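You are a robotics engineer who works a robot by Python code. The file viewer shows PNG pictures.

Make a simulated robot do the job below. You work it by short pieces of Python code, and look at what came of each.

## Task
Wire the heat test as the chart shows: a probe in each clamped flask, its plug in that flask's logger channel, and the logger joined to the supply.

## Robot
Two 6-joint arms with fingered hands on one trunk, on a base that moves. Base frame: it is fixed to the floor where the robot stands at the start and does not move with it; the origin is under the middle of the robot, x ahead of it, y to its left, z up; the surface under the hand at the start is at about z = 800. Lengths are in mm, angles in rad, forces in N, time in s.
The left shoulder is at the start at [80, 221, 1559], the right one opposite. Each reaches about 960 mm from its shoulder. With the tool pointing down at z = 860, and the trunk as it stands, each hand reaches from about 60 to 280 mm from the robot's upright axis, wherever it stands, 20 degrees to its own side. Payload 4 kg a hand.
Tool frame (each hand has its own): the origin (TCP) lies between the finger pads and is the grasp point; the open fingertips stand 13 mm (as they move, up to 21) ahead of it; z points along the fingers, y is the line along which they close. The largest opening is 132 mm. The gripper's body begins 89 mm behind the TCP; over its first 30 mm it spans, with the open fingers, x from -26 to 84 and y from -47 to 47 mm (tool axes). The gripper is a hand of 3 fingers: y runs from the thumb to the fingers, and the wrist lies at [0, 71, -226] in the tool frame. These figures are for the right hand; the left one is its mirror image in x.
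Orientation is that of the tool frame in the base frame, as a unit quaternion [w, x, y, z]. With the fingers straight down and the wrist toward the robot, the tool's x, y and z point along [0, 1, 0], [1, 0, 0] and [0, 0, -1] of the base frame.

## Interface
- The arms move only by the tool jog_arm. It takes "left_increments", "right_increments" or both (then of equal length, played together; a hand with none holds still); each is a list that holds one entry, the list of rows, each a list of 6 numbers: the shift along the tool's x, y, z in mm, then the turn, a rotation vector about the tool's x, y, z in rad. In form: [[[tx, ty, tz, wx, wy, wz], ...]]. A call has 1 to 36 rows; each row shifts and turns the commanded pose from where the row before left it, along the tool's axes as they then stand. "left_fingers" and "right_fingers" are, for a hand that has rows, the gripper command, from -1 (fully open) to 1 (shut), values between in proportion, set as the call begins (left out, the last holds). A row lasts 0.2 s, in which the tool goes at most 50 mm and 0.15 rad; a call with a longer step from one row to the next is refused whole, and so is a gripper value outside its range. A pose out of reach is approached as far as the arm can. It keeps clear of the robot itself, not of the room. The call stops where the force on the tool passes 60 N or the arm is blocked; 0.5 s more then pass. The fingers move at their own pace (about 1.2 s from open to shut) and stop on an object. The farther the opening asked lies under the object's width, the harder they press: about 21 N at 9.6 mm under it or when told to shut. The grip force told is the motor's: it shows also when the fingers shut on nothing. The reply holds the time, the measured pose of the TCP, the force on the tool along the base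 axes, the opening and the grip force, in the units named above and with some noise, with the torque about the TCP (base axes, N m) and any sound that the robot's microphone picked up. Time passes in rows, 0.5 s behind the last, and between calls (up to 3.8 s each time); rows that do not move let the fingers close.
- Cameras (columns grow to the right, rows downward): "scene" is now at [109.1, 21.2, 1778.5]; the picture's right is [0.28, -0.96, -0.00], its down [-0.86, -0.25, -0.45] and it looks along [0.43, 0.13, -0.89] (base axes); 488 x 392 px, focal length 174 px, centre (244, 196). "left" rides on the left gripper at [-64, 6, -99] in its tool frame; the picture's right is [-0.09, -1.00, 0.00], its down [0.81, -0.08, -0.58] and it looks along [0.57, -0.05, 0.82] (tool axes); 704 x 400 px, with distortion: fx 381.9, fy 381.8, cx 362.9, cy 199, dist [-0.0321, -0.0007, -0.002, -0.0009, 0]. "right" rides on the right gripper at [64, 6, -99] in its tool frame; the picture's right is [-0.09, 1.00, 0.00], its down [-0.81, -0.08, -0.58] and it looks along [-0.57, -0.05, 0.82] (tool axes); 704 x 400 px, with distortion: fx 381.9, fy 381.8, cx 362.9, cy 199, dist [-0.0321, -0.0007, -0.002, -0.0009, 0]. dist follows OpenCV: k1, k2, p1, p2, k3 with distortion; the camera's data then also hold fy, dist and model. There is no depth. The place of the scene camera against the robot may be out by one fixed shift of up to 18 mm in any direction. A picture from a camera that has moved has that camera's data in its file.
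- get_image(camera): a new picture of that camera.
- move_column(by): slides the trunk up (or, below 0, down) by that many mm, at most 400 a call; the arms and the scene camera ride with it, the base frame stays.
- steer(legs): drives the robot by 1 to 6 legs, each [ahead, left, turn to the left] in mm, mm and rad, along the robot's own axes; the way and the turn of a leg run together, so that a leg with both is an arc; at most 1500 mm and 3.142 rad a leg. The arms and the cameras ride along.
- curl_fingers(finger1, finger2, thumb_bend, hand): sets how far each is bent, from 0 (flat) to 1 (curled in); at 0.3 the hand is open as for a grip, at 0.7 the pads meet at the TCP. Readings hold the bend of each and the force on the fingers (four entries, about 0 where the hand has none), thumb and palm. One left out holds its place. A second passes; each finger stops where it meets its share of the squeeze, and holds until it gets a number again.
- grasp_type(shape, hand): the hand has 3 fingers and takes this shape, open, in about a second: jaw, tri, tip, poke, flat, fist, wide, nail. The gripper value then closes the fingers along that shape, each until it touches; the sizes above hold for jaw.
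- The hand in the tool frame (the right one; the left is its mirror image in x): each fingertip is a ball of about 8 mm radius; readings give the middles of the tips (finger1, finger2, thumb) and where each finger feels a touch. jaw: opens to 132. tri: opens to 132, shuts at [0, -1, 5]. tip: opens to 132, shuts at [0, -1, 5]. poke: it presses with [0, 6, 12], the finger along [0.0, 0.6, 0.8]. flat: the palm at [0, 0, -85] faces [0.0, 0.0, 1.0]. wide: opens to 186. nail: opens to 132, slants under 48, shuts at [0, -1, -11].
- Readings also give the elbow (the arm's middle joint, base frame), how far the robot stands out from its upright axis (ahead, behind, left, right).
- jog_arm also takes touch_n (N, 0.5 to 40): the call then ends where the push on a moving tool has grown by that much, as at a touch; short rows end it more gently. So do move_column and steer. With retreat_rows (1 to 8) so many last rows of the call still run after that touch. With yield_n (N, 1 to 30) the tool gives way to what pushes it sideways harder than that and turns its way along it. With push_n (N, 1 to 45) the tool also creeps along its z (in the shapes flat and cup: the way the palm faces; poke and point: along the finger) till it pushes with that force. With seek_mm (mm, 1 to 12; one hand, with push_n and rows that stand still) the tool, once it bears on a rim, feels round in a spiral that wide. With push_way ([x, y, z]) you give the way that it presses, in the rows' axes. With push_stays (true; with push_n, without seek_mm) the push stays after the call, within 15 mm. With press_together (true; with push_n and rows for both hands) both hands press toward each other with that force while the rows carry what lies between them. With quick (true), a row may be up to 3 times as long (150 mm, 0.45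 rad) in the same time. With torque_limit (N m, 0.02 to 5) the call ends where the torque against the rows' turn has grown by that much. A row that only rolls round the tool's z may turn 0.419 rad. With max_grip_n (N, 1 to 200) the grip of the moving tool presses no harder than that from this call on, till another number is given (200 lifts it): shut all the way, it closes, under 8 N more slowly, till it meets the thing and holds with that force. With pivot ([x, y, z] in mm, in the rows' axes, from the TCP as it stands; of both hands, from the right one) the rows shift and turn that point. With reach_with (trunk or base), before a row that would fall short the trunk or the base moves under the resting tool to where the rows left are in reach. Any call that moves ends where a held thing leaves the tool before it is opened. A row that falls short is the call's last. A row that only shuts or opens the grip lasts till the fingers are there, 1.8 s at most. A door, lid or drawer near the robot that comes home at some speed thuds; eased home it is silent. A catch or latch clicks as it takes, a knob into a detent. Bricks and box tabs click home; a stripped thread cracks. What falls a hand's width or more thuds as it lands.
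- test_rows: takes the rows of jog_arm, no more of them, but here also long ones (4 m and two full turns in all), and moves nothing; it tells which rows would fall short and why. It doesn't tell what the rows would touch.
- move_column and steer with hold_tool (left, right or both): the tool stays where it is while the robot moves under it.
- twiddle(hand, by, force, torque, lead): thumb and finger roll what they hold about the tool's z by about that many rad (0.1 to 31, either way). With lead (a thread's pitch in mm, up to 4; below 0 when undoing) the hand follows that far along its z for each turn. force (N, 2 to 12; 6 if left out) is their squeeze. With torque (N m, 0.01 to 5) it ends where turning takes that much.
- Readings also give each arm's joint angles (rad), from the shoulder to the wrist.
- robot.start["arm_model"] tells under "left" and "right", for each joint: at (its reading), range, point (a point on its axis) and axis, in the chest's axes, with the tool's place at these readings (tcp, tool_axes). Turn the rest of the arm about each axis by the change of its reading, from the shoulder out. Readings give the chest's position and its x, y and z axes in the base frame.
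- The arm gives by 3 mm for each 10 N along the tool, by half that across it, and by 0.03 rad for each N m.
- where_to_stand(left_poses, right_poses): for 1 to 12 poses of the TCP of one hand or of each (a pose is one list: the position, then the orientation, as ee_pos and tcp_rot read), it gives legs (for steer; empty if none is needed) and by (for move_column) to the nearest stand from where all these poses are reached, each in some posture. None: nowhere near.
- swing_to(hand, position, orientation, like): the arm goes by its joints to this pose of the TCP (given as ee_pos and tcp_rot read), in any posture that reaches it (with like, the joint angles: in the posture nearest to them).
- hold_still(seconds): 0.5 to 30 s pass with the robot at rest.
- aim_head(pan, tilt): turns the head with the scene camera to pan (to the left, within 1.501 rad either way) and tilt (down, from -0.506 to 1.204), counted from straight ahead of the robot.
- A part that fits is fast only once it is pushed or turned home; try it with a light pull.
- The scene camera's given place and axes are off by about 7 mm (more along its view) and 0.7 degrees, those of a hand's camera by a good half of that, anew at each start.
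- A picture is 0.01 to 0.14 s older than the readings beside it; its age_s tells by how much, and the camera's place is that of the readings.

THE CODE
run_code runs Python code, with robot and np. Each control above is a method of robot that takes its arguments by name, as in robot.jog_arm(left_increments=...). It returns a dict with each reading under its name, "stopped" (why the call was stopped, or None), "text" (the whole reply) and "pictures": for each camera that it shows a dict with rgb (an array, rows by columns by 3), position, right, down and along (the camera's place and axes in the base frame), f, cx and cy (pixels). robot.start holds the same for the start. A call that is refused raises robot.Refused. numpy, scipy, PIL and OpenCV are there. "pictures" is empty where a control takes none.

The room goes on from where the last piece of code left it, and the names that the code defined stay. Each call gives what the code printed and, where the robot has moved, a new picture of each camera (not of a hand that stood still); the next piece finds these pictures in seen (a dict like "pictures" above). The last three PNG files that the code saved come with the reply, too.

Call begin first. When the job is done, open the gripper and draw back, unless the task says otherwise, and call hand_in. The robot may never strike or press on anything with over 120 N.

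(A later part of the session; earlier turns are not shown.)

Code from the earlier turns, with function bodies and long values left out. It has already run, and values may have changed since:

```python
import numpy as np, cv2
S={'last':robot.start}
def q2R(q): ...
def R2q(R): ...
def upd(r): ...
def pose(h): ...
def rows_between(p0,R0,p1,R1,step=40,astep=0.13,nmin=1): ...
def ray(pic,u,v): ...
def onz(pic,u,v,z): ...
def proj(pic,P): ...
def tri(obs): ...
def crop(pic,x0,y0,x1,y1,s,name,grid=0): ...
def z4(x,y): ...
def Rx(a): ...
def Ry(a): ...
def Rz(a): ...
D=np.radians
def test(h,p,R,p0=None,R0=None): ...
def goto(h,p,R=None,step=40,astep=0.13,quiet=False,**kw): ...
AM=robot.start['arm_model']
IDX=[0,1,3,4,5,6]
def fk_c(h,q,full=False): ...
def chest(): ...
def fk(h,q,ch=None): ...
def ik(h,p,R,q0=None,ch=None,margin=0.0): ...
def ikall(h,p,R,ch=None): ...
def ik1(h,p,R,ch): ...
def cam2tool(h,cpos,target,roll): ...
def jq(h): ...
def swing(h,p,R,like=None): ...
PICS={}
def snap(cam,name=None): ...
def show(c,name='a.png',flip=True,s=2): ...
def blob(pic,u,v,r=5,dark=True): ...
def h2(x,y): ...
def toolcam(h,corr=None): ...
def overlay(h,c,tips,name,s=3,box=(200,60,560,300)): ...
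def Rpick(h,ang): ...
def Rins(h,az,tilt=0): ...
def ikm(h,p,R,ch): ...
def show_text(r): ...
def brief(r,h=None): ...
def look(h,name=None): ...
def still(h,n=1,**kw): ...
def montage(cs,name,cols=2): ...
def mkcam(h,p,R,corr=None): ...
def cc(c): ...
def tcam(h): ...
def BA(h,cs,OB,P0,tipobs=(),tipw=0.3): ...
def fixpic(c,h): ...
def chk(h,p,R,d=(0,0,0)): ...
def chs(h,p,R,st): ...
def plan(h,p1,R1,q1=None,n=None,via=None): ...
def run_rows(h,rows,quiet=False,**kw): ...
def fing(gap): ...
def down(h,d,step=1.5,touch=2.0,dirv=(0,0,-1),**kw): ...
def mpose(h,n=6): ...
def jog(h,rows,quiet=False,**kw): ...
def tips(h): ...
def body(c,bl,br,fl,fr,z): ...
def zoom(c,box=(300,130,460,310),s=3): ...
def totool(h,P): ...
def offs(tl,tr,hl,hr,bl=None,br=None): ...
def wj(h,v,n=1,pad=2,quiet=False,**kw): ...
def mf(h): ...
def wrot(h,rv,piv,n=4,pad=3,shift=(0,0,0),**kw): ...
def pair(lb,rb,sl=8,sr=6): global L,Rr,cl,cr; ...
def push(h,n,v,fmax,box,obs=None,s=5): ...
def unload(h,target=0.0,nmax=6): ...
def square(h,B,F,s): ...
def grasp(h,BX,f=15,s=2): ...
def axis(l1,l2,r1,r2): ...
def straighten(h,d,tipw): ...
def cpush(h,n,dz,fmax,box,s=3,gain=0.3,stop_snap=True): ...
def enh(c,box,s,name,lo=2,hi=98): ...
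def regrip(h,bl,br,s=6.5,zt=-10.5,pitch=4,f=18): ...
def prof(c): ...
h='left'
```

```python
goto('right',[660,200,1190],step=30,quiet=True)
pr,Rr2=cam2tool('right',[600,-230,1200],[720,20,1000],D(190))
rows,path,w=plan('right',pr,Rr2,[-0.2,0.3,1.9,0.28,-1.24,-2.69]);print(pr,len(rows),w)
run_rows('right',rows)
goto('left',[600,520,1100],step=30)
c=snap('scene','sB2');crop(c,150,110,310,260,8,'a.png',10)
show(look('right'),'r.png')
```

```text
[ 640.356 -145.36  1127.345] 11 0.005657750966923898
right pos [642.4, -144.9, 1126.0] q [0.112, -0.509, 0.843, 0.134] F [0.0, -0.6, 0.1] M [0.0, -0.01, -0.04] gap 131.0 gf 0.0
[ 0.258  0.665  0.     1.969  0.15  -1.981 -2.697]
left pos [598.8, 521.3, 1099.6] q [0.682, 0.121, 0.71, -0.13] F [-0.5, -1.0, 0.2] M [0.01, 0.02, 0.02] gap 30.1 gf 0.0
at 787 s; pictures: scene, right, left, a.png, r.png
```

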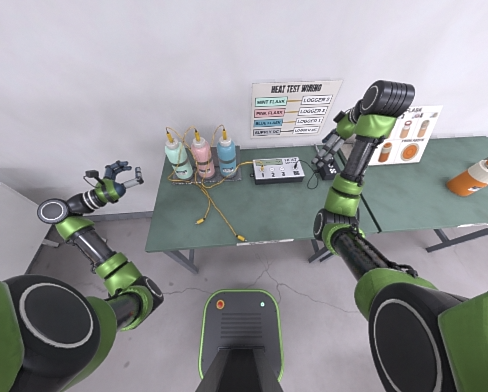

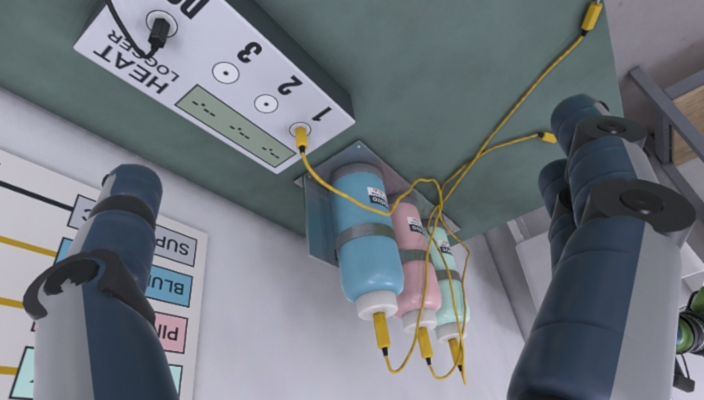

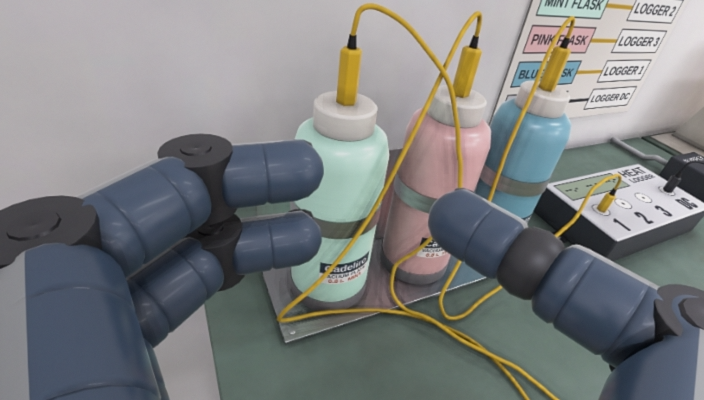

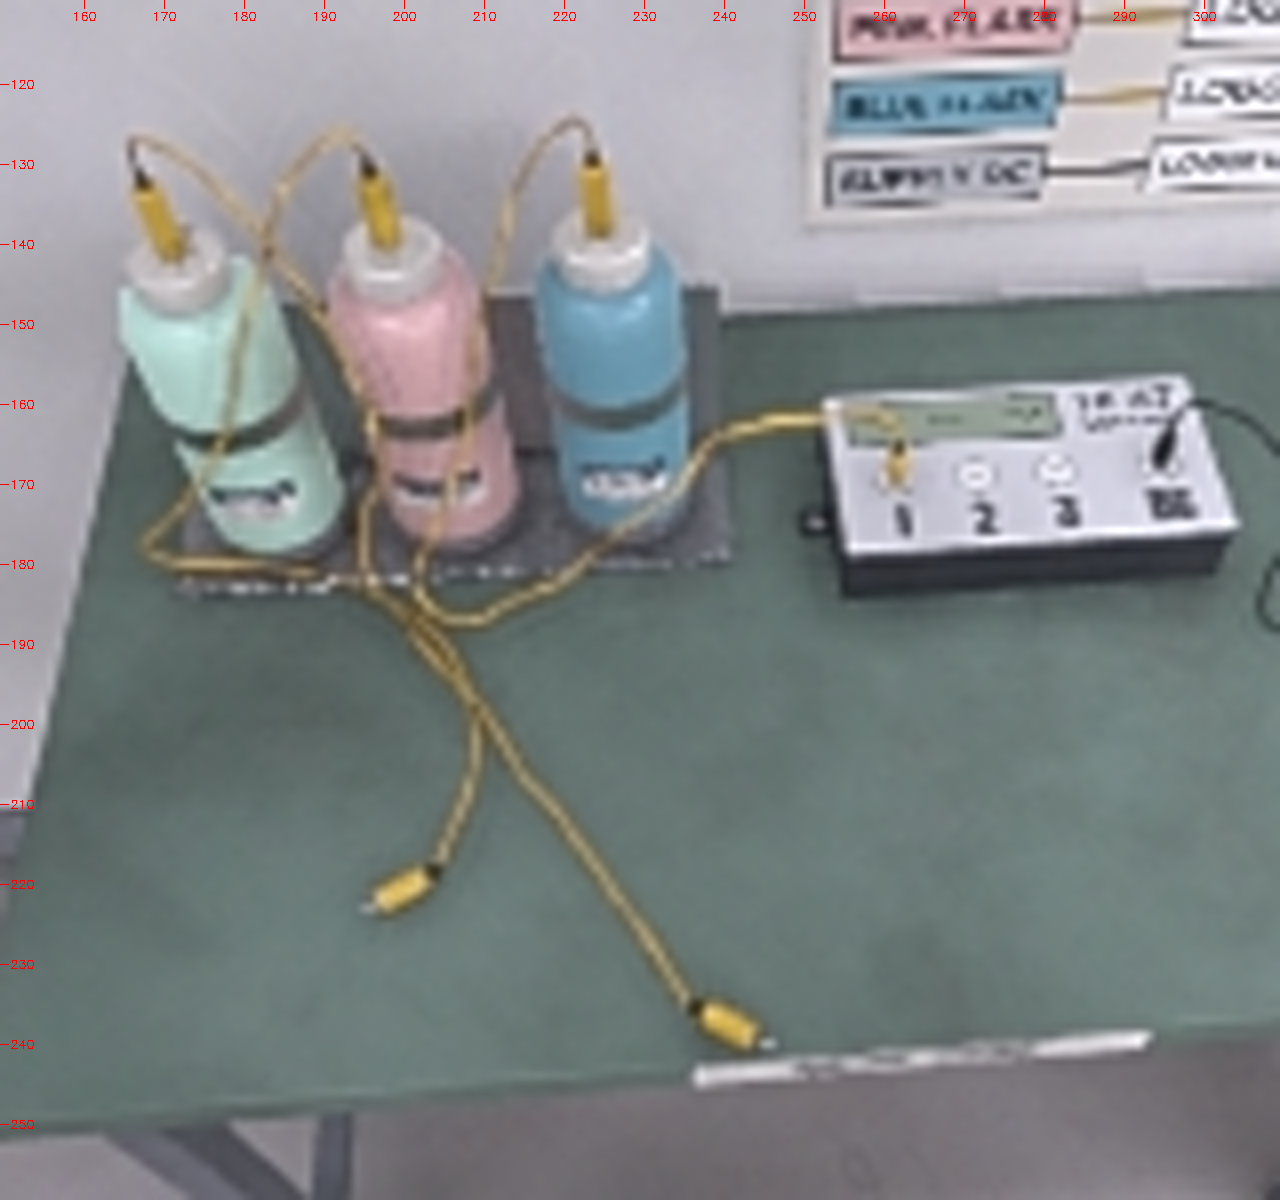

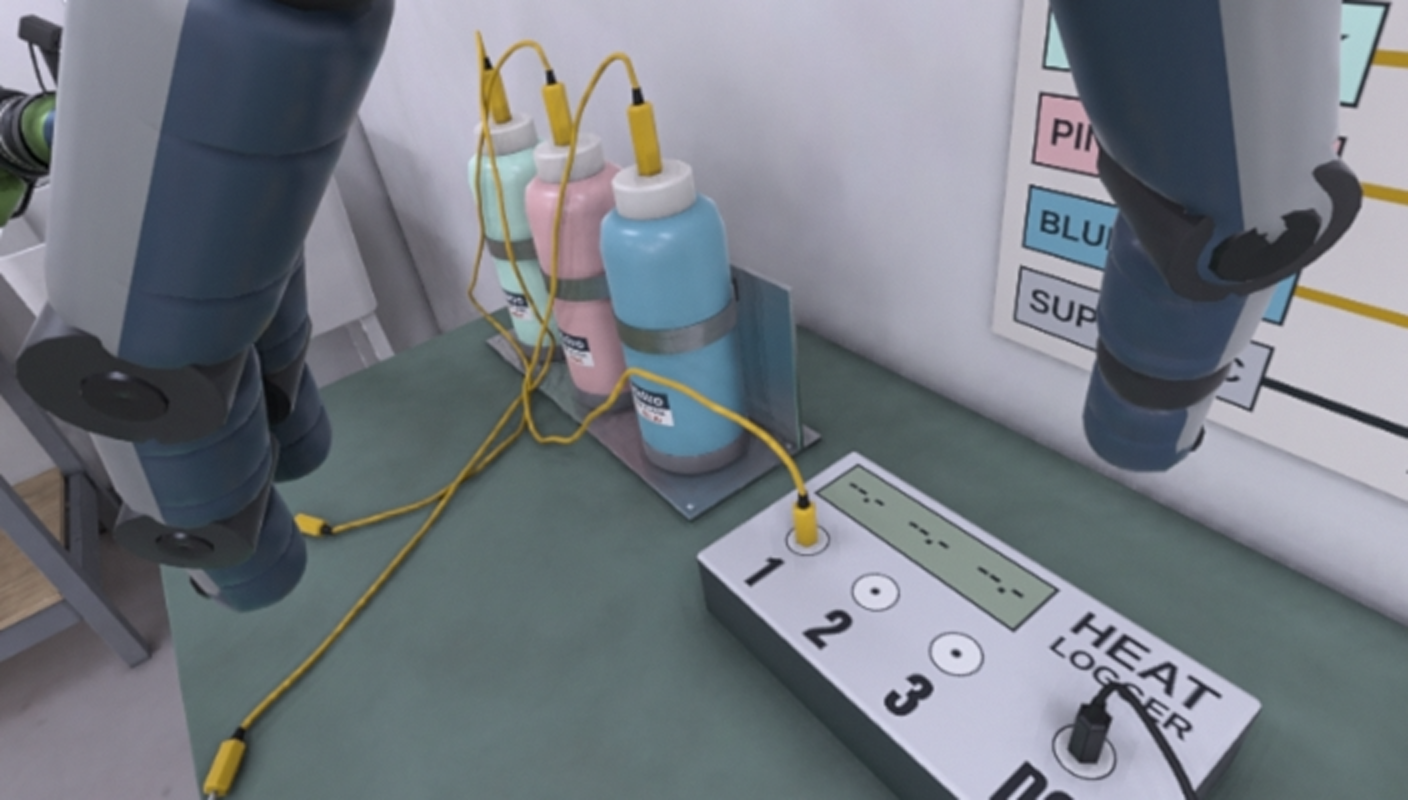

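```python
c=PICS['sB2'];b=onz(c,237.2,236,807);f=onz(c,244,239.5,807);print(b,f,np.degrees(np.arctan2(*(f-b)[[1,0]])))
b2=onz(c,203,219,807);f2=onz(c,196.5,222.3,807);print(b2,f2,np.degrees(np.arctan2(*(f2-b2)[[1,0]])))
print(np.array(AM['left']['range'])[IDX].round(2).tolist(),chest()[0])
for bx,by in [(40,151),(0,151),(-40,151),(0,230),(-40,230),(0,300)]:
    for ang in (-115,-125,-135):
        q,e=ik('left',np.array([435-(bx-40),150-(by-151),798.]),Rpick('left',D(ang)),np.array([-0.6,0,0,1.96,-0.38,-1.36,-2.9]));print(bx,by,ang,q[IDX].round(2),round(e,1))
```

```text
[427.639 179.112 807.   ] [411.259 148.458 807.   ] -118.11840690369333
[512.748 343.919 807.   ] [495.863 372.611 807.   ] 120.4770640632988
[[-1.87, 1.87], [-1.15, 2.16], [0.03, 2.57], [-2.86, 2.86], [-2.01, 2.01], [-3.0, 3.0]] [  43.9  149.8 1339.1]
40 151 -115 [-0.64 -0.16  2.02 -0.15 -1.17 -2.92] 0.0
40 151 -125 [-0.66 -0.17  2.03 -0.12 -1.15 -3.  ] 13.9
40 151 -135 [-0.71 -0.19  2.03 -0.18 -1.11 -3.  ] 35.5
0 151 -115 [-0.57 -0.08  1.94 -0.1  -1.17 -2.99] 0.0
0 151 -125 [-0.61 -0.09  1.94 -0.14 -1.14 -3.  ] 21.5
0 151 -135 [-0.66 -0.11  1.95 -0.19 -1.1  -3.  ] 43.4
-40 151 -115 [-0.53  0.01  1.84 -0.1  -1.16 -3.  ] 5.4
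-40 151 -125 [-0.57 -0.    1.84 -0.14 -1.13 -3.  ] 28.0
-40 151 -135 [-0.61 -0.02  1.85 -0.19 -1.09 -3.  ] 50.3
0 230 -115 [-0.74  0.05  1.79 -0.21 -1.18 -2.82] 0.0
0 230 -125 [-0.72  0.04  1.8  -0.1  -1.15 -3.  ] 3.1
0 230 -135 [-0.75  0.03  1.81 -0.14 -1.13 -3.  ] 25.9
-40 230 -115 [-0.68  0.13  1.7  -0.17 -1.15 -2.88] 0.0
-40 230 -125 [-0.67  0.12  1.71 -0.11 -1.13 -3.  ] 10.0
-40 230 -135 [-0.7   0.11  1.71 -0.15 -1.11 -3.  ] 32.9
0 300 -115 [-0.85  0.18  1.63 -0.29 -1.18 -2.69] 0.0
0 300 -125 [-0.83  0.17  1.64 -0.16 -1.14 -2.9 ] 0.0
0 300 -135 [-0.83  0.17  1.65 -0.11 -1.12 -3.  ] 12.4
at 787 s; pictures: none, as the robot has not moved
```

```python
r=upd(robot.steer(legs=[[0,65,0]]));print(r['robot x, y, heading'],r['stopped'])
h='left'
rows,path,w=plan(h,[500,330,1020],Rpick('left',D(-95)),[-0.5,0.2,2.2,-0.3,-1.7,-2.8]);print(len(rows),w)
for p,R,q in path[::6]: print(p.round(0),(p+R@np.array([0,71,-226])).round(0),q.round(2))
run_rows(h,rows)
rows,path,w=plan(h,[436,152,850],Rpick('left',D(-117)),[-0.75,0,1.95,-0.2,-1.3,-2.85]);print(len(rows),w)
run_rows(h,rows,left_fingers=fing(24))
c=look(h,'PB1');show(c,'a.png',False)
```

```text
[43.3, 215.3, -0.009] None
Traceback (most recent call last):
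  File "code173", line 3, in <module>
    rows,path,w=plan(h,[500,330,1020],Rpick('left',D(-95)),[-0.5,0.2,2.2,-0.3,-1.7,-2.8]);print(len(rows),w)
                ~~~~^^^^^^^^^^^^^^^^^^^^^^^^^^^^^^^^^^^^^^^^^^^^^^^^^^^^^^^^^^^^^^^^^^^^^
  File "code35", line 8, in plan
    assert e<2,('no ik',q1,e)
           ^^^
AssertionError: ('no ik', array([-0.301,  0.19 ,  0.   ,  2.378, -0.148, -1.879, -3.002]), 2.1385631004547956)
at 788 s; pictures: scene, right, left
```

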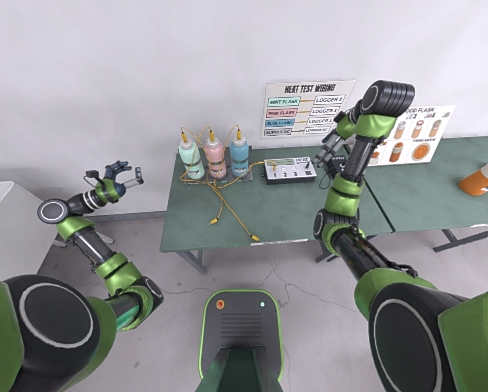

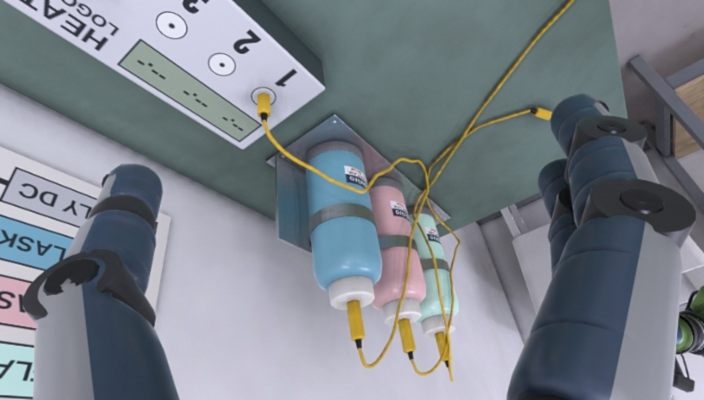

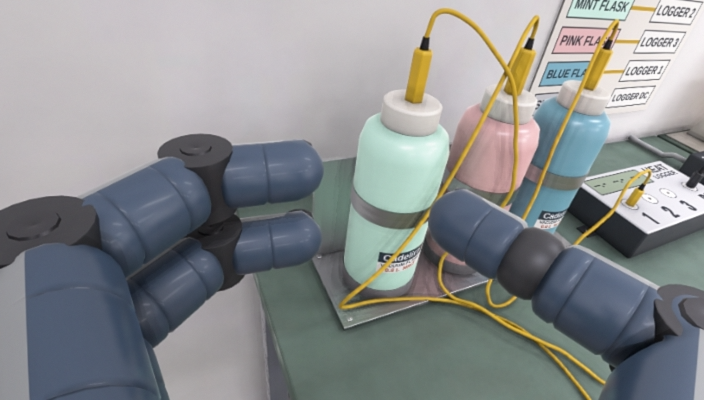

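```python
rows,path,w=plan(h,[520,330,1020],Rpick('left',D(-70)),[-0.3,0.2,2.2,-0.3,-1.7,-2.6]);print(len(rows),w)
for p,R,q in path[::6]: print(p.round(0),(p+R@np.array([0,71,-226])).round(0),q.round(2))
assert w<3
run_rows(h,rows)
rows,path,w=plan(h,[436,152,850],Rpick('left',D(-117)),[-0.75,0,1.95,-0.2,-1.3,-2.85]);print(len(rows),w,path[-1][2])
assert w<3
run_rows(h,rows,left_fingers=fing(24))
c=look(h,'PB1');show(c,'a.png',False)
```

```text
36 2.525676057070649
[ 598.  585. 1100.] [ 412.  730. 1107.] [ 0.8   0.16  0.    1.91  1.69 -1.82  0.55]
[ 585.  542. 1087.] [ 411.  700. 1117.] [ 0.74  0.12  0.    2.    1.39 -1.94 -0.05]
[ 572.  500. 1073.] [ 425.  674. 1138.] [ 0.67  0.13  0.    2.05  1.07 -2.01 -0.69]
[ 559.  457. 1060.] [ 449.  631. 1177.] [ 0.54  0.17  0.    2.13  0.76 -2.01 -1.29]
[ 546.  415. 1047.] [ 467.  553. 1223.] [ 0.34  0.21  0.    2.23  0.42 -2.01 -1.82]
[ 533.  372. 1033.] [ 469.  438. 1252.] [ 0.02  0.25  0.    2.31 -0.   -2.01 -2.3 ]
[ 520.  330. 1020.] [ 453.  306. 1246.] [-0.36  0.26  0.    2.28 -0.47 -1.93 -2.73]
left pos [562.3, 459.9, 1059.8] q [0.6, 0.757, 0.133, 0.22] F [-0.2, 0.2, 0.1] M [0.03, 0.03, 0.0] gap 30.1 gf 0.1
left hand out of reach, approached as far as the arm can: row 18 (row 18: joint 5 at its end (1 is at the shoulder); short by 4.0 mm and 0.052 rad)
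[ 0.562  0.154  0.     2.133  0.789 -2.011 -1.246]
29 0.007262097194992574 [-0.776 -0.018  0.     2.03  -0.202 -1.344 -2.854]
left pos [435.8, 151.9, 848.3] q [0.001, -0.522, 0.853, 0.001] F [0.4, 0.0, -0.2] M [0.0, -0.01, 0.0] gap 25.0 gf 0.1
[-0.784 -0.03   0.     2.044 -0.211 -1.344 -2.847]
at 799 s; pictures: scene, left, a.png
```

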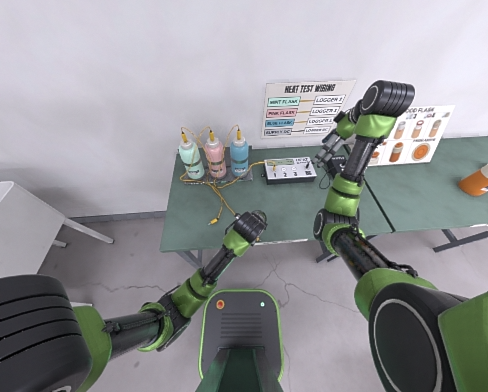

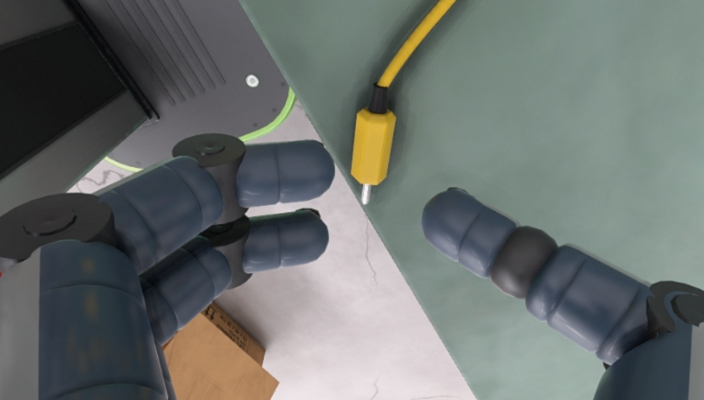

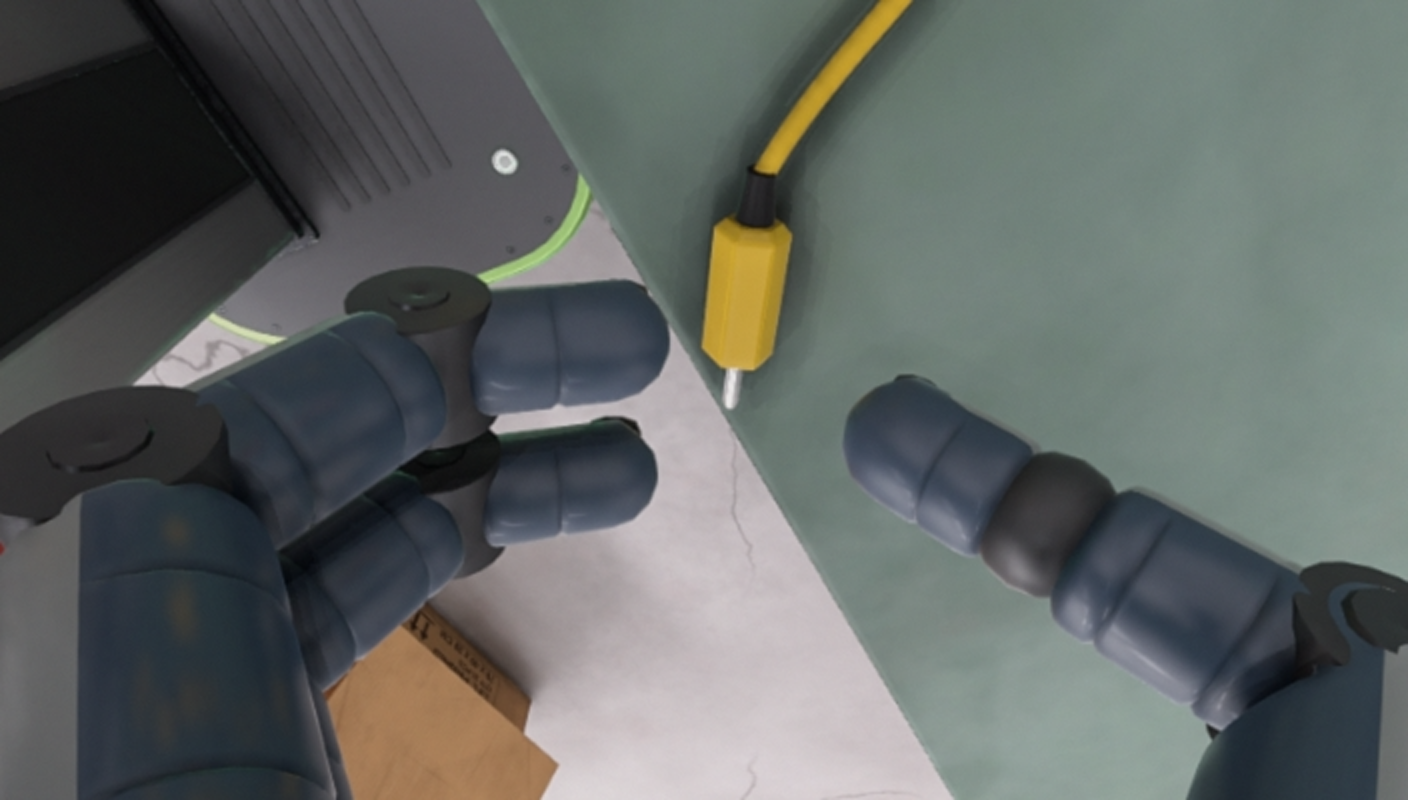

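```python
cB=cc(c)
B,F=body(cB,h2(714.5,228),h2(792,236),h2(702,347),h2(773,353),807)
e1,e2=onz(cB,*h2(590,193),800),onz(cB,*h2(830,590),800);print('edge',e1,e2)
d=(F-B)/np.linalg.norm(F-B);g=B+9.7*d;ang=np.arctan2(d[1],d[0]);R=Rpick(h,ang)
for t in ([12,20,0],[-12,20,0],[12,12,0],[0,-21,0]): print(t,(g+R@np.array(t)).round(1))
print(ik(h,[g[0],g[1],798],R,jq(h)))
```

```text
back [442.843 155.804 807.   ] front [430.48  132.328 807.   ] len 26.5 w 15.0 15.1 ang -117.8
edge [415.209 172.407 800.   ] [424.701  45.018 800.   ]
[12, 20, 0] [415.  145.9 807. ]
[-12, 20, 0] [426.2 167.2 807. ]
[12, 12, 0] [422.1 142.2 807. ]
[0, -21, 0] [456.9 137.4 807. ]
(array([-0.773, -0.044,  0.   ,  1.901, -0.201, -1.189, -2.837]), 0.006589417339077043)
at 799 s; pictures: none, as the robot has not moved
```

```python
goto(h,[g[0],g[1],822],R,step=10,quiet=True,left_fingers=fing(22))
c=look(h,'PB2');crop(c,300,70,460,270,4,'b.png',10)
down(h,28,step=1.2,touch=2.5)
c=look(h,'PB3');crop(c,300,110,460,310,5,'a.png',10)
```

```text
left pos [438.7, 147.8, 799.7] q [0.0, -0.518, 0.855, -0.002] F [-0.9, 0.4, 2.5] M [0.0, -0.05, -0.01] gap 21.8 gf 0.0
STOPPED stopped in row 24 (left hand): the force on the tool changed by as much as was asked; the commanded pose now lies on the row's line, as far along as the tool got
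stopped in row 24 (left hand): the force on the tool changed by as much as was asked; the commanded pose now lies on the row's line, as far along as the tool got
at 806 s; pictures: scene, left, b.png, a.png
```

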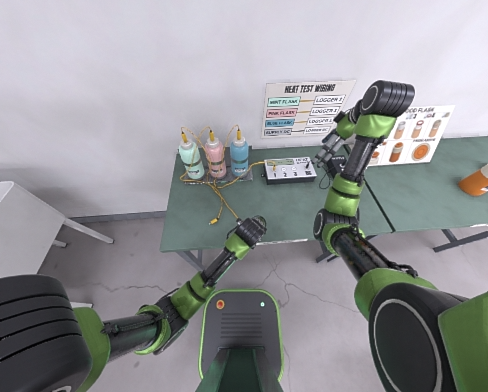

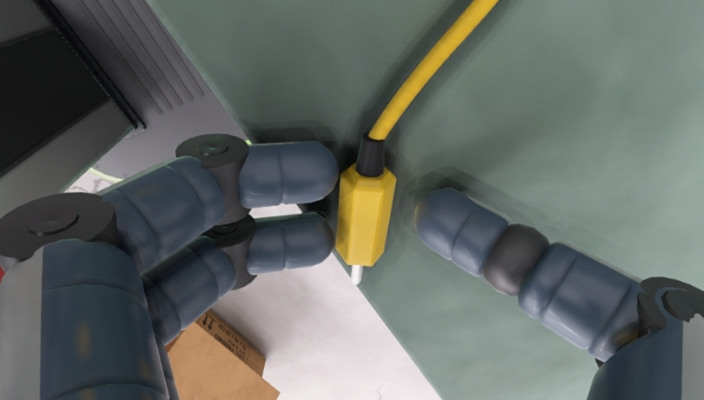

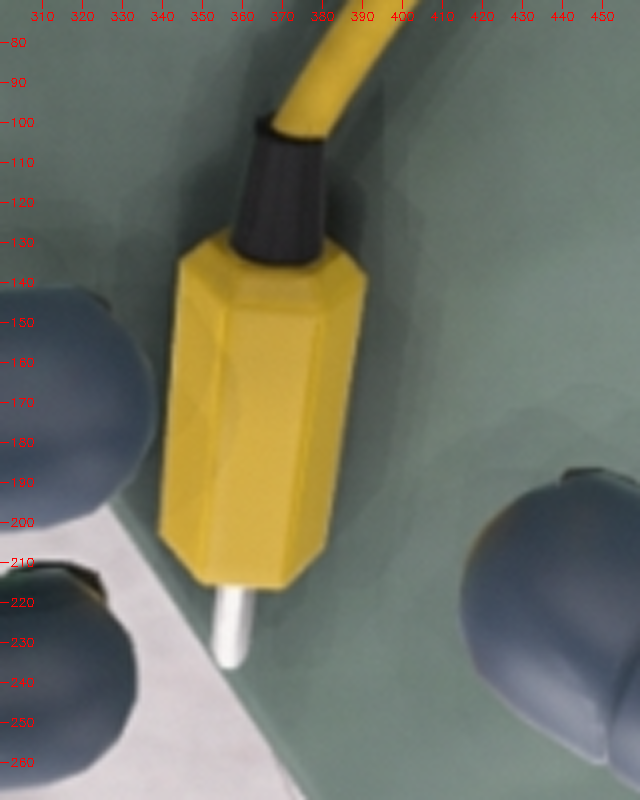

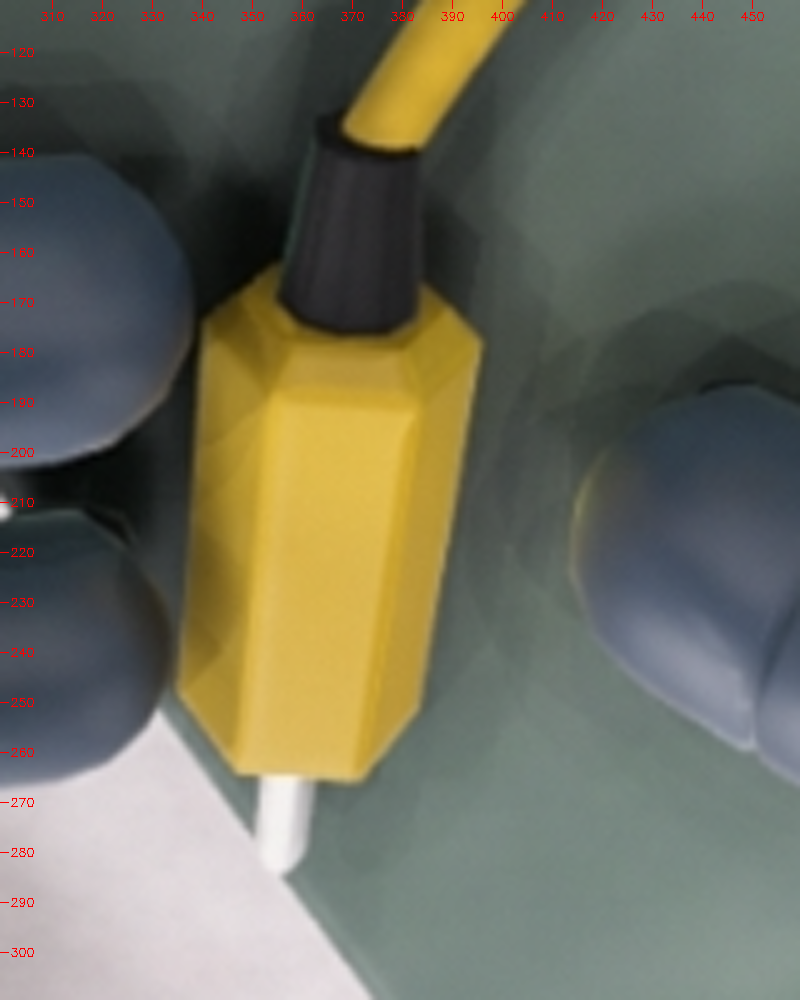

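```python
B,F=body(tcam(h),(340,174.5),(396,178),(335,248.5),(383.5,251),-8.3)
off=np.array([0,-0.8,0]);square(h,B+off,F+off,10)
grasp(h,(300,110,460,310),f=12,s=3)
```

```text
back [-9.135  3.088 -8.3  ] front [17.804  3.129 -8.3  ] len 26.9 w 15.2 15.1 ang 0.1
shift [0.865 2.303] turn 0.08648446698927802
left pos [436.8, 149.4, 798.4] q [-0.001, -0.519, 0.855, -0.002] F [0.1, -0.6, 2.1] M [-0.01, -0.06, -0.01] gap 11.6 gf 5.0
tips [[-12.0, 13.1, -10.5], [11.9, 12.5, -10.5], [0.4, -14.4, -13.3]] ff [1.8, 1.6, 0.0, 0.0, 4.2, 0.1] gap 11.6 gf 5.0 ['left_touch: [[-12.7, 7.2, -8.6], [12.0, 7.3, -9.1], [0.2, -8.8, -8.0]]']
tips [[-12.1, 11.4, -11.5], [11.5, 10.9, -10.8], [-0.9, -13.1, -12.9]] ff [1.3, 1.1, 0.0, 0.1, 2.0, 0.1] gap 9.1 gf 5.0 ['left_touch: [[-9.6, 5.7, -6.3], [11.9, 5.5, -5.6], [-0.4, -6.7, -8.9]]']
left pos [434.8, 148.6, 803.8] q [-0.001, -0.519, 0.855, -0.002] F [0.3, 1.0, -0.3] M [-0.02, 0.05, 0.01] gap 7.2 gf 12.3
tips [[-12.1, 11.4, -11.5], [11.5, 10.9, -10.8], [-0.4, -10.9, -13.4]] ff [5.0, 5.0, 0.0, 0.1, 9.1, 0.0] gap 7.2 gf 12.3 ['left_touch: [[-10.1, 6.7, -4.6], [10.6, 6.7, -4.5], [0.0, -6.3, -9.0]]']
at 811 s; pictures: scene, left, a.png
```

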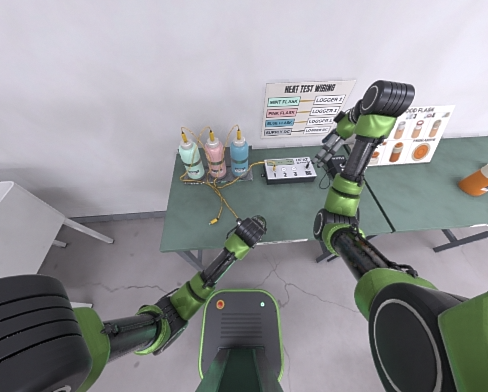

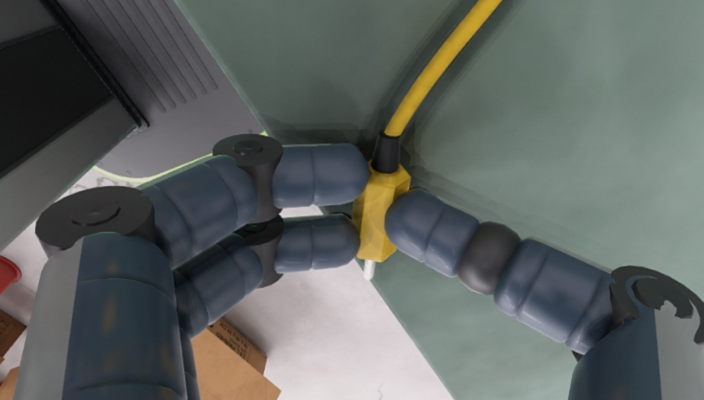

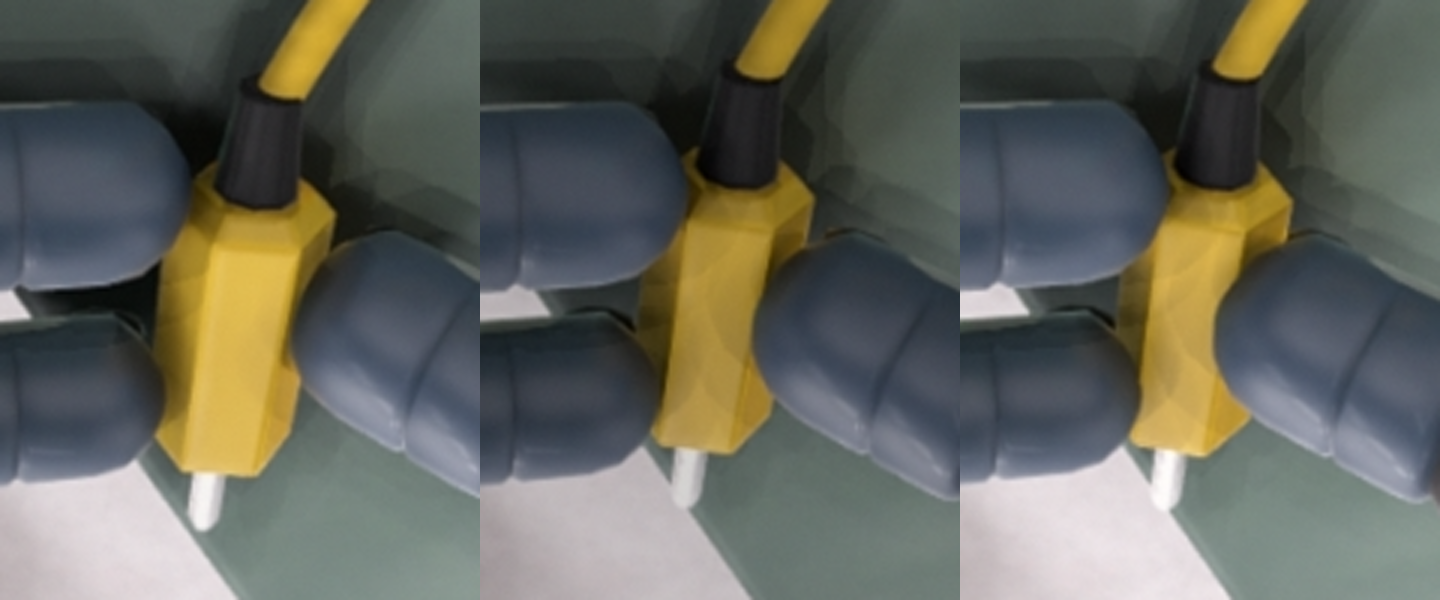

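```python
goto(h,[520,170,830],step=15,max_grip_n=9,left_fingers=1);tips(h)
bx0,by0=S['last']['robot x, y, heading'][:2]
for bx,by in [(45,-120),(45,-200),(45,-280),(90,-200),(90,-280)]:
    off=np.array([bx0-bx,by0-by,0])
    for az in (20,30):
        R=Rins('left',D(az))
        q,e=ik('left',np.array([803,-17,876.])+off,R,np.array([0.0,0.2,0,1.4,1.27,-0.7,0.3]));print(bx,by,az,q[IDX].round(2),round(e,1))
    for cam in ([800,-215,1000],[830,-210,1010]):
        pr,Rr2=cam2tool('right',cam,[797,-20,870],D(195));q,e=ik('right',pr+off,Rr2,np.array([-0.2,0.69,0,1.17,0.28,-1.24,-2.69]));print('   obs',pr.round(0),q[IDX].round(2),round(e,1))
```

```text
left pos [521.2, 168.4, 831.5] q [-0.001, -0.519, 0.855, -0.002] F [0.7, -0.2, -0.2] M [-0.03, -0.02, 0.01] gap 7.1 gf 10.0
tips [[-12.1, 11.4, -11.5], [11.5, 10.9, -10.8], [0.2, -12.2, -13.4]] ff [3.5, 4.2, 0.1, 0.0, 7.4, 0.1] gap 7.1 gf 10.0 ['left_touch: [[-9.5, 4.8, -3.8], [8.6, 6.3, -4.0], [-0.8, -5.9, -8.8]]']
45 -120 20 [-0.27  0.27  1.07  2.82 -0.23 -1.26] 0.0
45 -120 30 [-0.35  0.33  0.98  0.63  0.31  0.96] 0.0
   obs [ 798. -119.  931.] [-0.23  0.9   0.82  0.15 -1.13 -2.73] 0.0
   obs [ 813. -118.  937.] [-0.23  1.06  0.53  0.22 -1.04 -2.94] 0.0
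45 -200 20 [-0.1   0.22  1.14  2.25 -0.32 -0.7 ] 0.0
45 -200 30 [-0.16  0.24  1.13  2.86 -0.19 -1.29] 6.7
   obs [ 798. -119.  931.] [-0.34  1.03  0.58  0.09 -1.   -2.62] 0.0
   obs [ 813. -118.  937.] [-0.34  1.22  0.21  0.17 -0.82 -2.84] 6.6
45 -280 20 [ 0.08  0.22  1.15  1.99 -0.47 -0.46] 0.0
45 -280 30 [-0.01  0.23  1.13  2.48 -0.26 -0.92] 0.0
   obs [ 798. -119.  931.] [-0.45  1.2   0.21 -0.   -0.75 -2.47] 10.0
   obs [ 813. -118.  937.] [-0.44  1.21  0.21  0.06 -0.71 -2.67] 23.3
90 -200 20 [-0.11  0.09  1.31  2.17 -0.29 -0.62] 0.0
90 -200 30 [-0.2   0.13  1.27  0.21  0.18  1.37] 0.0
   obs [ 798. -119.  931.] [-0.36  0.82  0.98  0.06 -1.19 -2.58] 0.0
   obs [ 813. -118.  937.] [-0.36  0.93  0.78  0.13 -1.14 -2.77] 0.0
90 -280 20 [ 0.09  0.09  1.32  1.91 -0.46 -0.37] 0.0
90 -280 30 [-0.01  0.1   1.3   2.38 -0.23 -0.82] 0.0
   obs [ 798. -119.  931.] [-0.48  0.96  0.7  -0.   -1.06 -2.46] 0.0
   obs [ 813. -118.  937.] [-0.47  1.22  0.21  0.08 -0.84 -2.68] 0.8
at 813 s; pictures: scene, left
```

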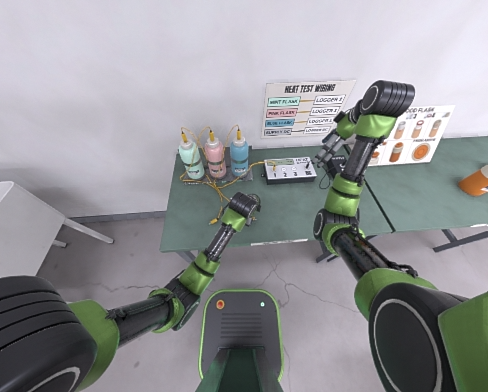

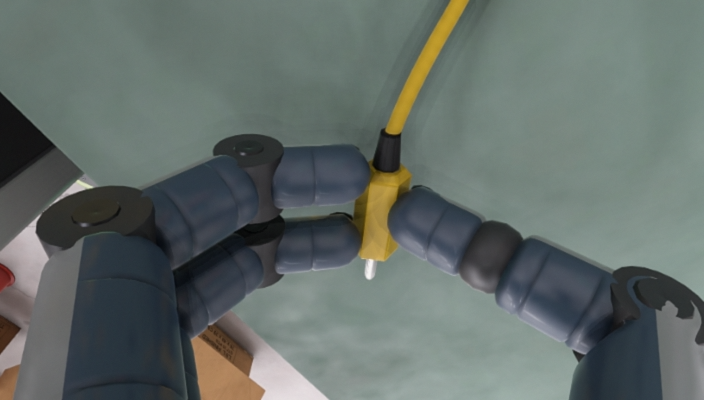

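```python
c=snap('scene');print('back edge',onz(c,280,149,800),'sign',onz(c,378,165,800),onz(c,430,163,800))
goto(h,[580,230,930],Rpick('left',D(-65)),step=20);print(jq(h));tips(h)
r=upd(robot.steer(legs=[[0,-230,0]],hold_tool='left'));print(r['robot x, y, heading'],r['stopped']);brief(r,h);print(jq(h));tips(h)
rows,path,w=plan(h,[630,230,960],Rins('left',D(5)),[0.3,0.0,1.9,1.5,-1.0,0.3]);print(len(rows),w)
for p,R,q in path[::5]: print(p.round(0),(p+R@np.array([0,71,-226])).round(0),q.round(2))
```

```text
back edge [997.368 -19.301 800.   ] sign [ 857.847 -581.424  800.   ] [ 871.378 -897.087  800.   ]
left pos [581.4, 229.8, 928.9] q [0.003, 0.842, -0.54, -0.001] F [0.7, -0.3, 0.3] M [0.03, 0.03, -0.01] gap 7.1 gf 9.1
[-0.531  0.316  0.     1.859 -0.559 -1.705 -2.386]
tips [[-12.1, 11.4, -11.5], [11.5, 10.9, -10.8], [0.2, -12.2, -13.4]] ff [3.5, 4.2, 0.1, 0.1, 7.1, 0.0] gap 7.1 gf 9.1 ['left_touch: [[-10.4, 4.9, -4.1], [9.6, 6.0, -4.2], [-0.4, -6.4, -9.3]]']
[39.5, -17.6, -0.008] None
left pos [581.3, 229.4, 928.8] q [0.003, 0.841, -0.541, -0.002] F [-0.9, 0.0, 0.1] M [-0.03, 0.0, 0.01] gap 7.2 gf 8.9
[-0.002  0.169  0.     2.065 -0.272 -1.587 -2.801]
tips [[-12.1, 11.4, -11.5], [11.5, 10.9, -10.8], [0.2, -12.2, -13.4]] ff [3.1, 3.9, 0.0, 0.1, 6.7, 0.0] gap 7.2 gf 8.9 ['left_touch: [[-10.4, 5.5, -3.6], [9.3, 4.4, -4.2], [-0.1, -7.5, -8.8]]']
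41 0.011525428455413102
[581. 229. 929.] [ 518.  201. 1155.] [-0.    0.18  0.    2.04 -0.27 -1.58 -2.8 ]
[589. 229. 934.] [ 502.  292. 1145.] [ 0.23  0.15  0.    2.05  0.12 -1.54 -2.5 ]
[597. 230. 939.] [ 484.  365. 1097.] [ 0.42  0.11  0.    1.95  0.48 -1.48 -2.17]
[604. 230. 943.] [ 461.  398. 1029.] [ 0.52  0.04  0.    1.82  0.78 -1.41 -1.8 ]
[612. 230. 948.] [434. 386. 969.] [ 0.53 -0.05  0.    1.74  1.03 -1.32 -1.35]
[619. 230. 953.] [411. 342. 940.] [ 0.45 -0.15  0.    1.77  1.26 -1.19 -0.8 ]
[627. 230. 958.] [399. 295. 949.] [ 0.32 -0.23  0.    1.86  1.44 -0.98 -0.16]
at 821 s; pictures: scene, right, left
```

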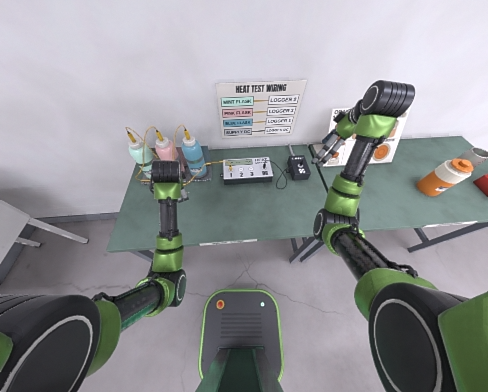

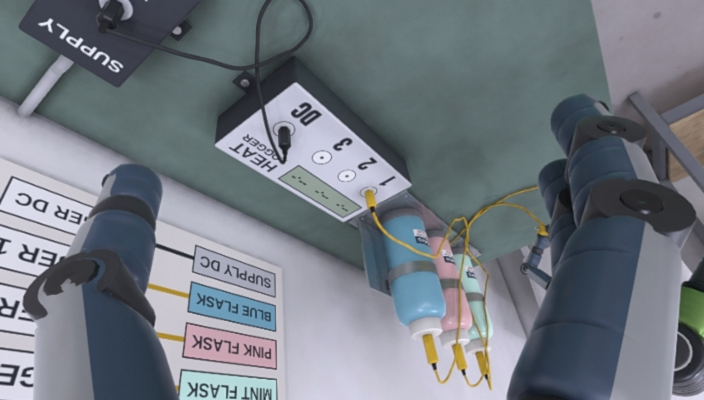

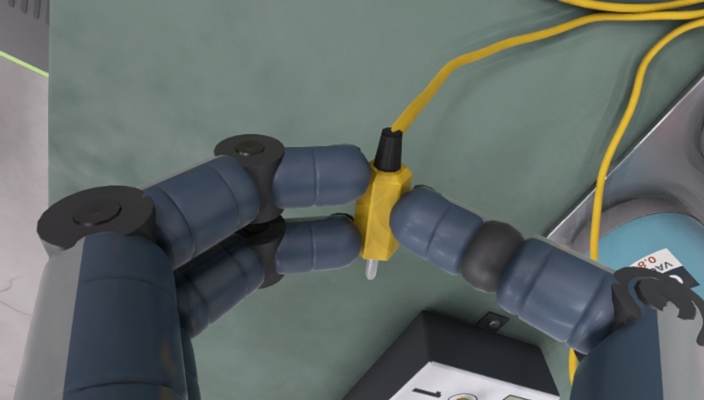

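```python
run_rows(h,rows);tips(h)
show(look(h),'a.png',False)
r=upd(robot.steer(legs=[[0,-130,0]]));print(r['robot x, y, heading'],r['stopped']);brief(r,h);tips(h)
print(pose('right')[0])
```

```text
left pos [629.5, 230.6, 961.1] q [0.707, -0.029, 0.706, 0.028] F [-0.7, 0.1, -0.1] M [-0.02, -0.02, -0.01] gap 6.3 gf 9.7
[ 0.283 -0.255  0.     1.92   1.497 -0.897  0.119]
tips [[-12.0, 10.7, -11.0], [11.5, 10.9, -10.8], [-0.5, -12.4, -12.3]] ff [4.0, 4.3, 0.0, 0.0, 8.0, 0.0] gap 6.3 gf 9.7 ['left_touch: [[-10.5, 5.0, -4.0], [8.5, 4.1, -4.1], [-0.3, -7.0, -9.9]]']
[34.8, -142.8, -0.002] None
left pos [627.4, 101.1, 961.1] q [0.706, -0.033, 0.707, 0.031] F [-0.1, 0.5, -0.4] M [-0.03, -0.01, 0.02] gap 6.5 gf 8.8
tips [[-12.0, 10.7, -11.0], [11.5, 10.9, -10.8], [0.4, -11.8, -11.7]] ff [3.5, 5.1, 0.0, 0.0, 7.8, 0.0] gap 6.5 gf 8.8 ['left_touch: [[-10.4, 5.2, -4.0], [8.0, 5.7, -4.5], [-0.1, -5.5, -9.0]]']
[ 640.5 -444.1 1125.7]
at 832 s; pictures: scene, right, left, a.png
```

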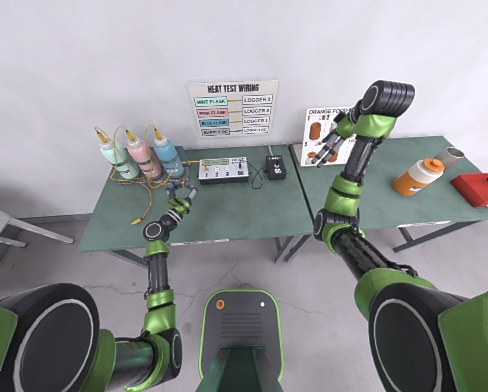

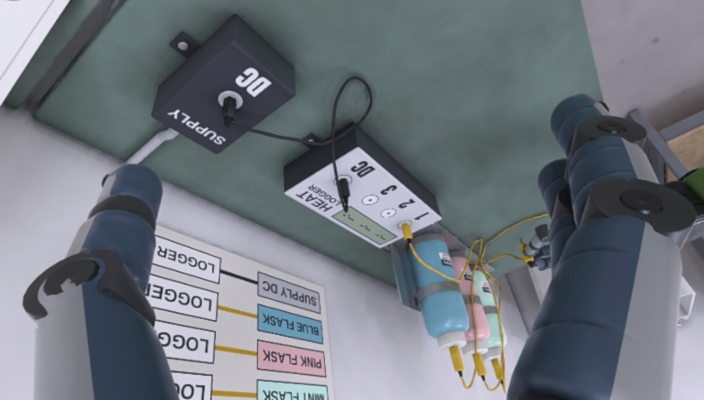

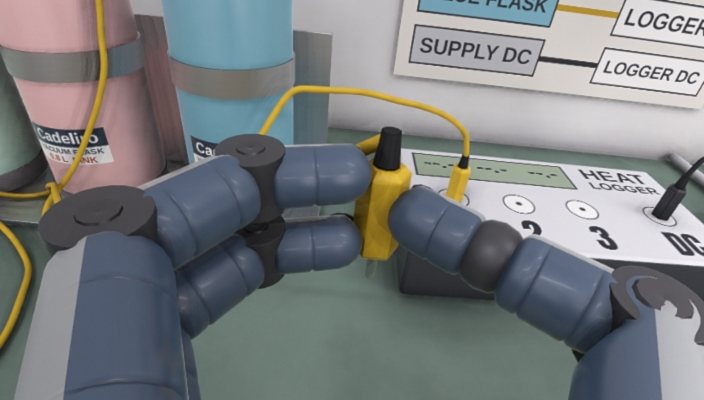

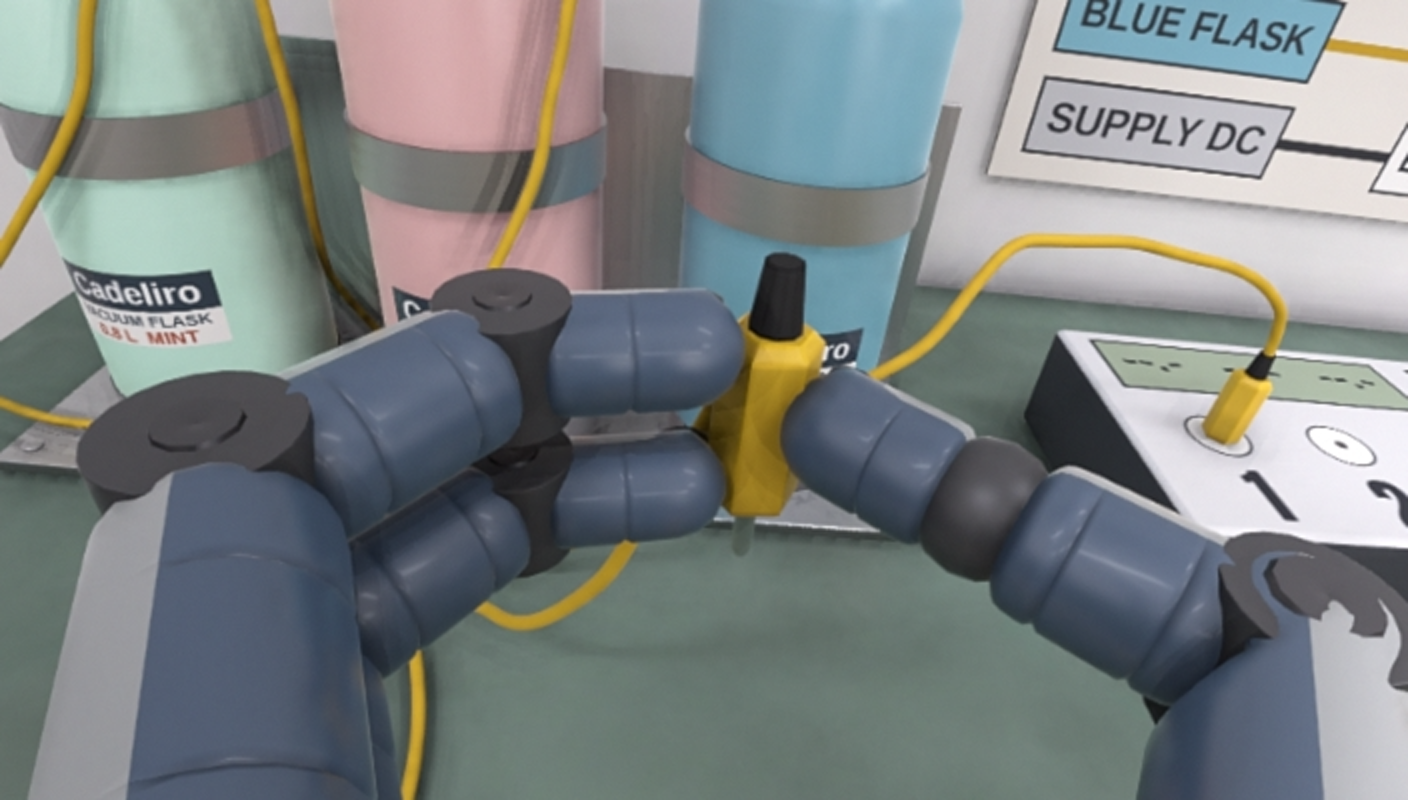

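```python
r=upd(robot.steer(legs=[[55,-125,0]]));print(r['robot x, y, heading'],r['stopped']);brief(r,h);tips(h)
pr,Rr2=cam2tool('right',[820,-255,1020],[790,-20,880],D(195))
rows,path,w=plan('right',pr,Rr2,[-0.48,0.96,0.7,0,-1.06,-2.46]);print(pr,len(rows),w,path[-1][2])
run_rows('right',rows)
show(look('right'),'r.png');show(look('left'),'l.png',False)
```

```text
[94.0, -270.0, -0.007] None
left pos [683.3, -23.4, 960.8] q [0.706, -0.033, 0.707, 0.031] F [-0.8, 0.1, -0.2] M [-0.02, 0.01, -0.01] gap 5.8 gf 9.5
tips [[-11.8, 11.4, -9.4], [12.1, 11.1, -9.9], [0.1, -11.0, -13.2]] ff [5.0, 3.9, 0.1, 0.0, 7.9, 0.1] gap 5.8 gf 9.5 ['left_touch: [[-9.8, 6.4, -3.5], [11.4, 6.0, -4.6], [0.0, -6.3, -9.3]]']
[ 806.742 -155.874  956.208] 15 0.002468653666163066 [-0.377  0.897  0.     0.884  0.173 -1.17  -2.673]
right pos [806.9, -153.2, 954.8] q [-0.075, 0.702, -0.674, -0.216] F [0.2, -0.2, -0.3] M [0.01, -0.01, 0.0] gap 131.0 gf 0.1
[-0.382  0.873  0.     0.939  0.168 -1.197 -2.667]
at 838 s; pictures: scene, right, left, r.png, l.png
```

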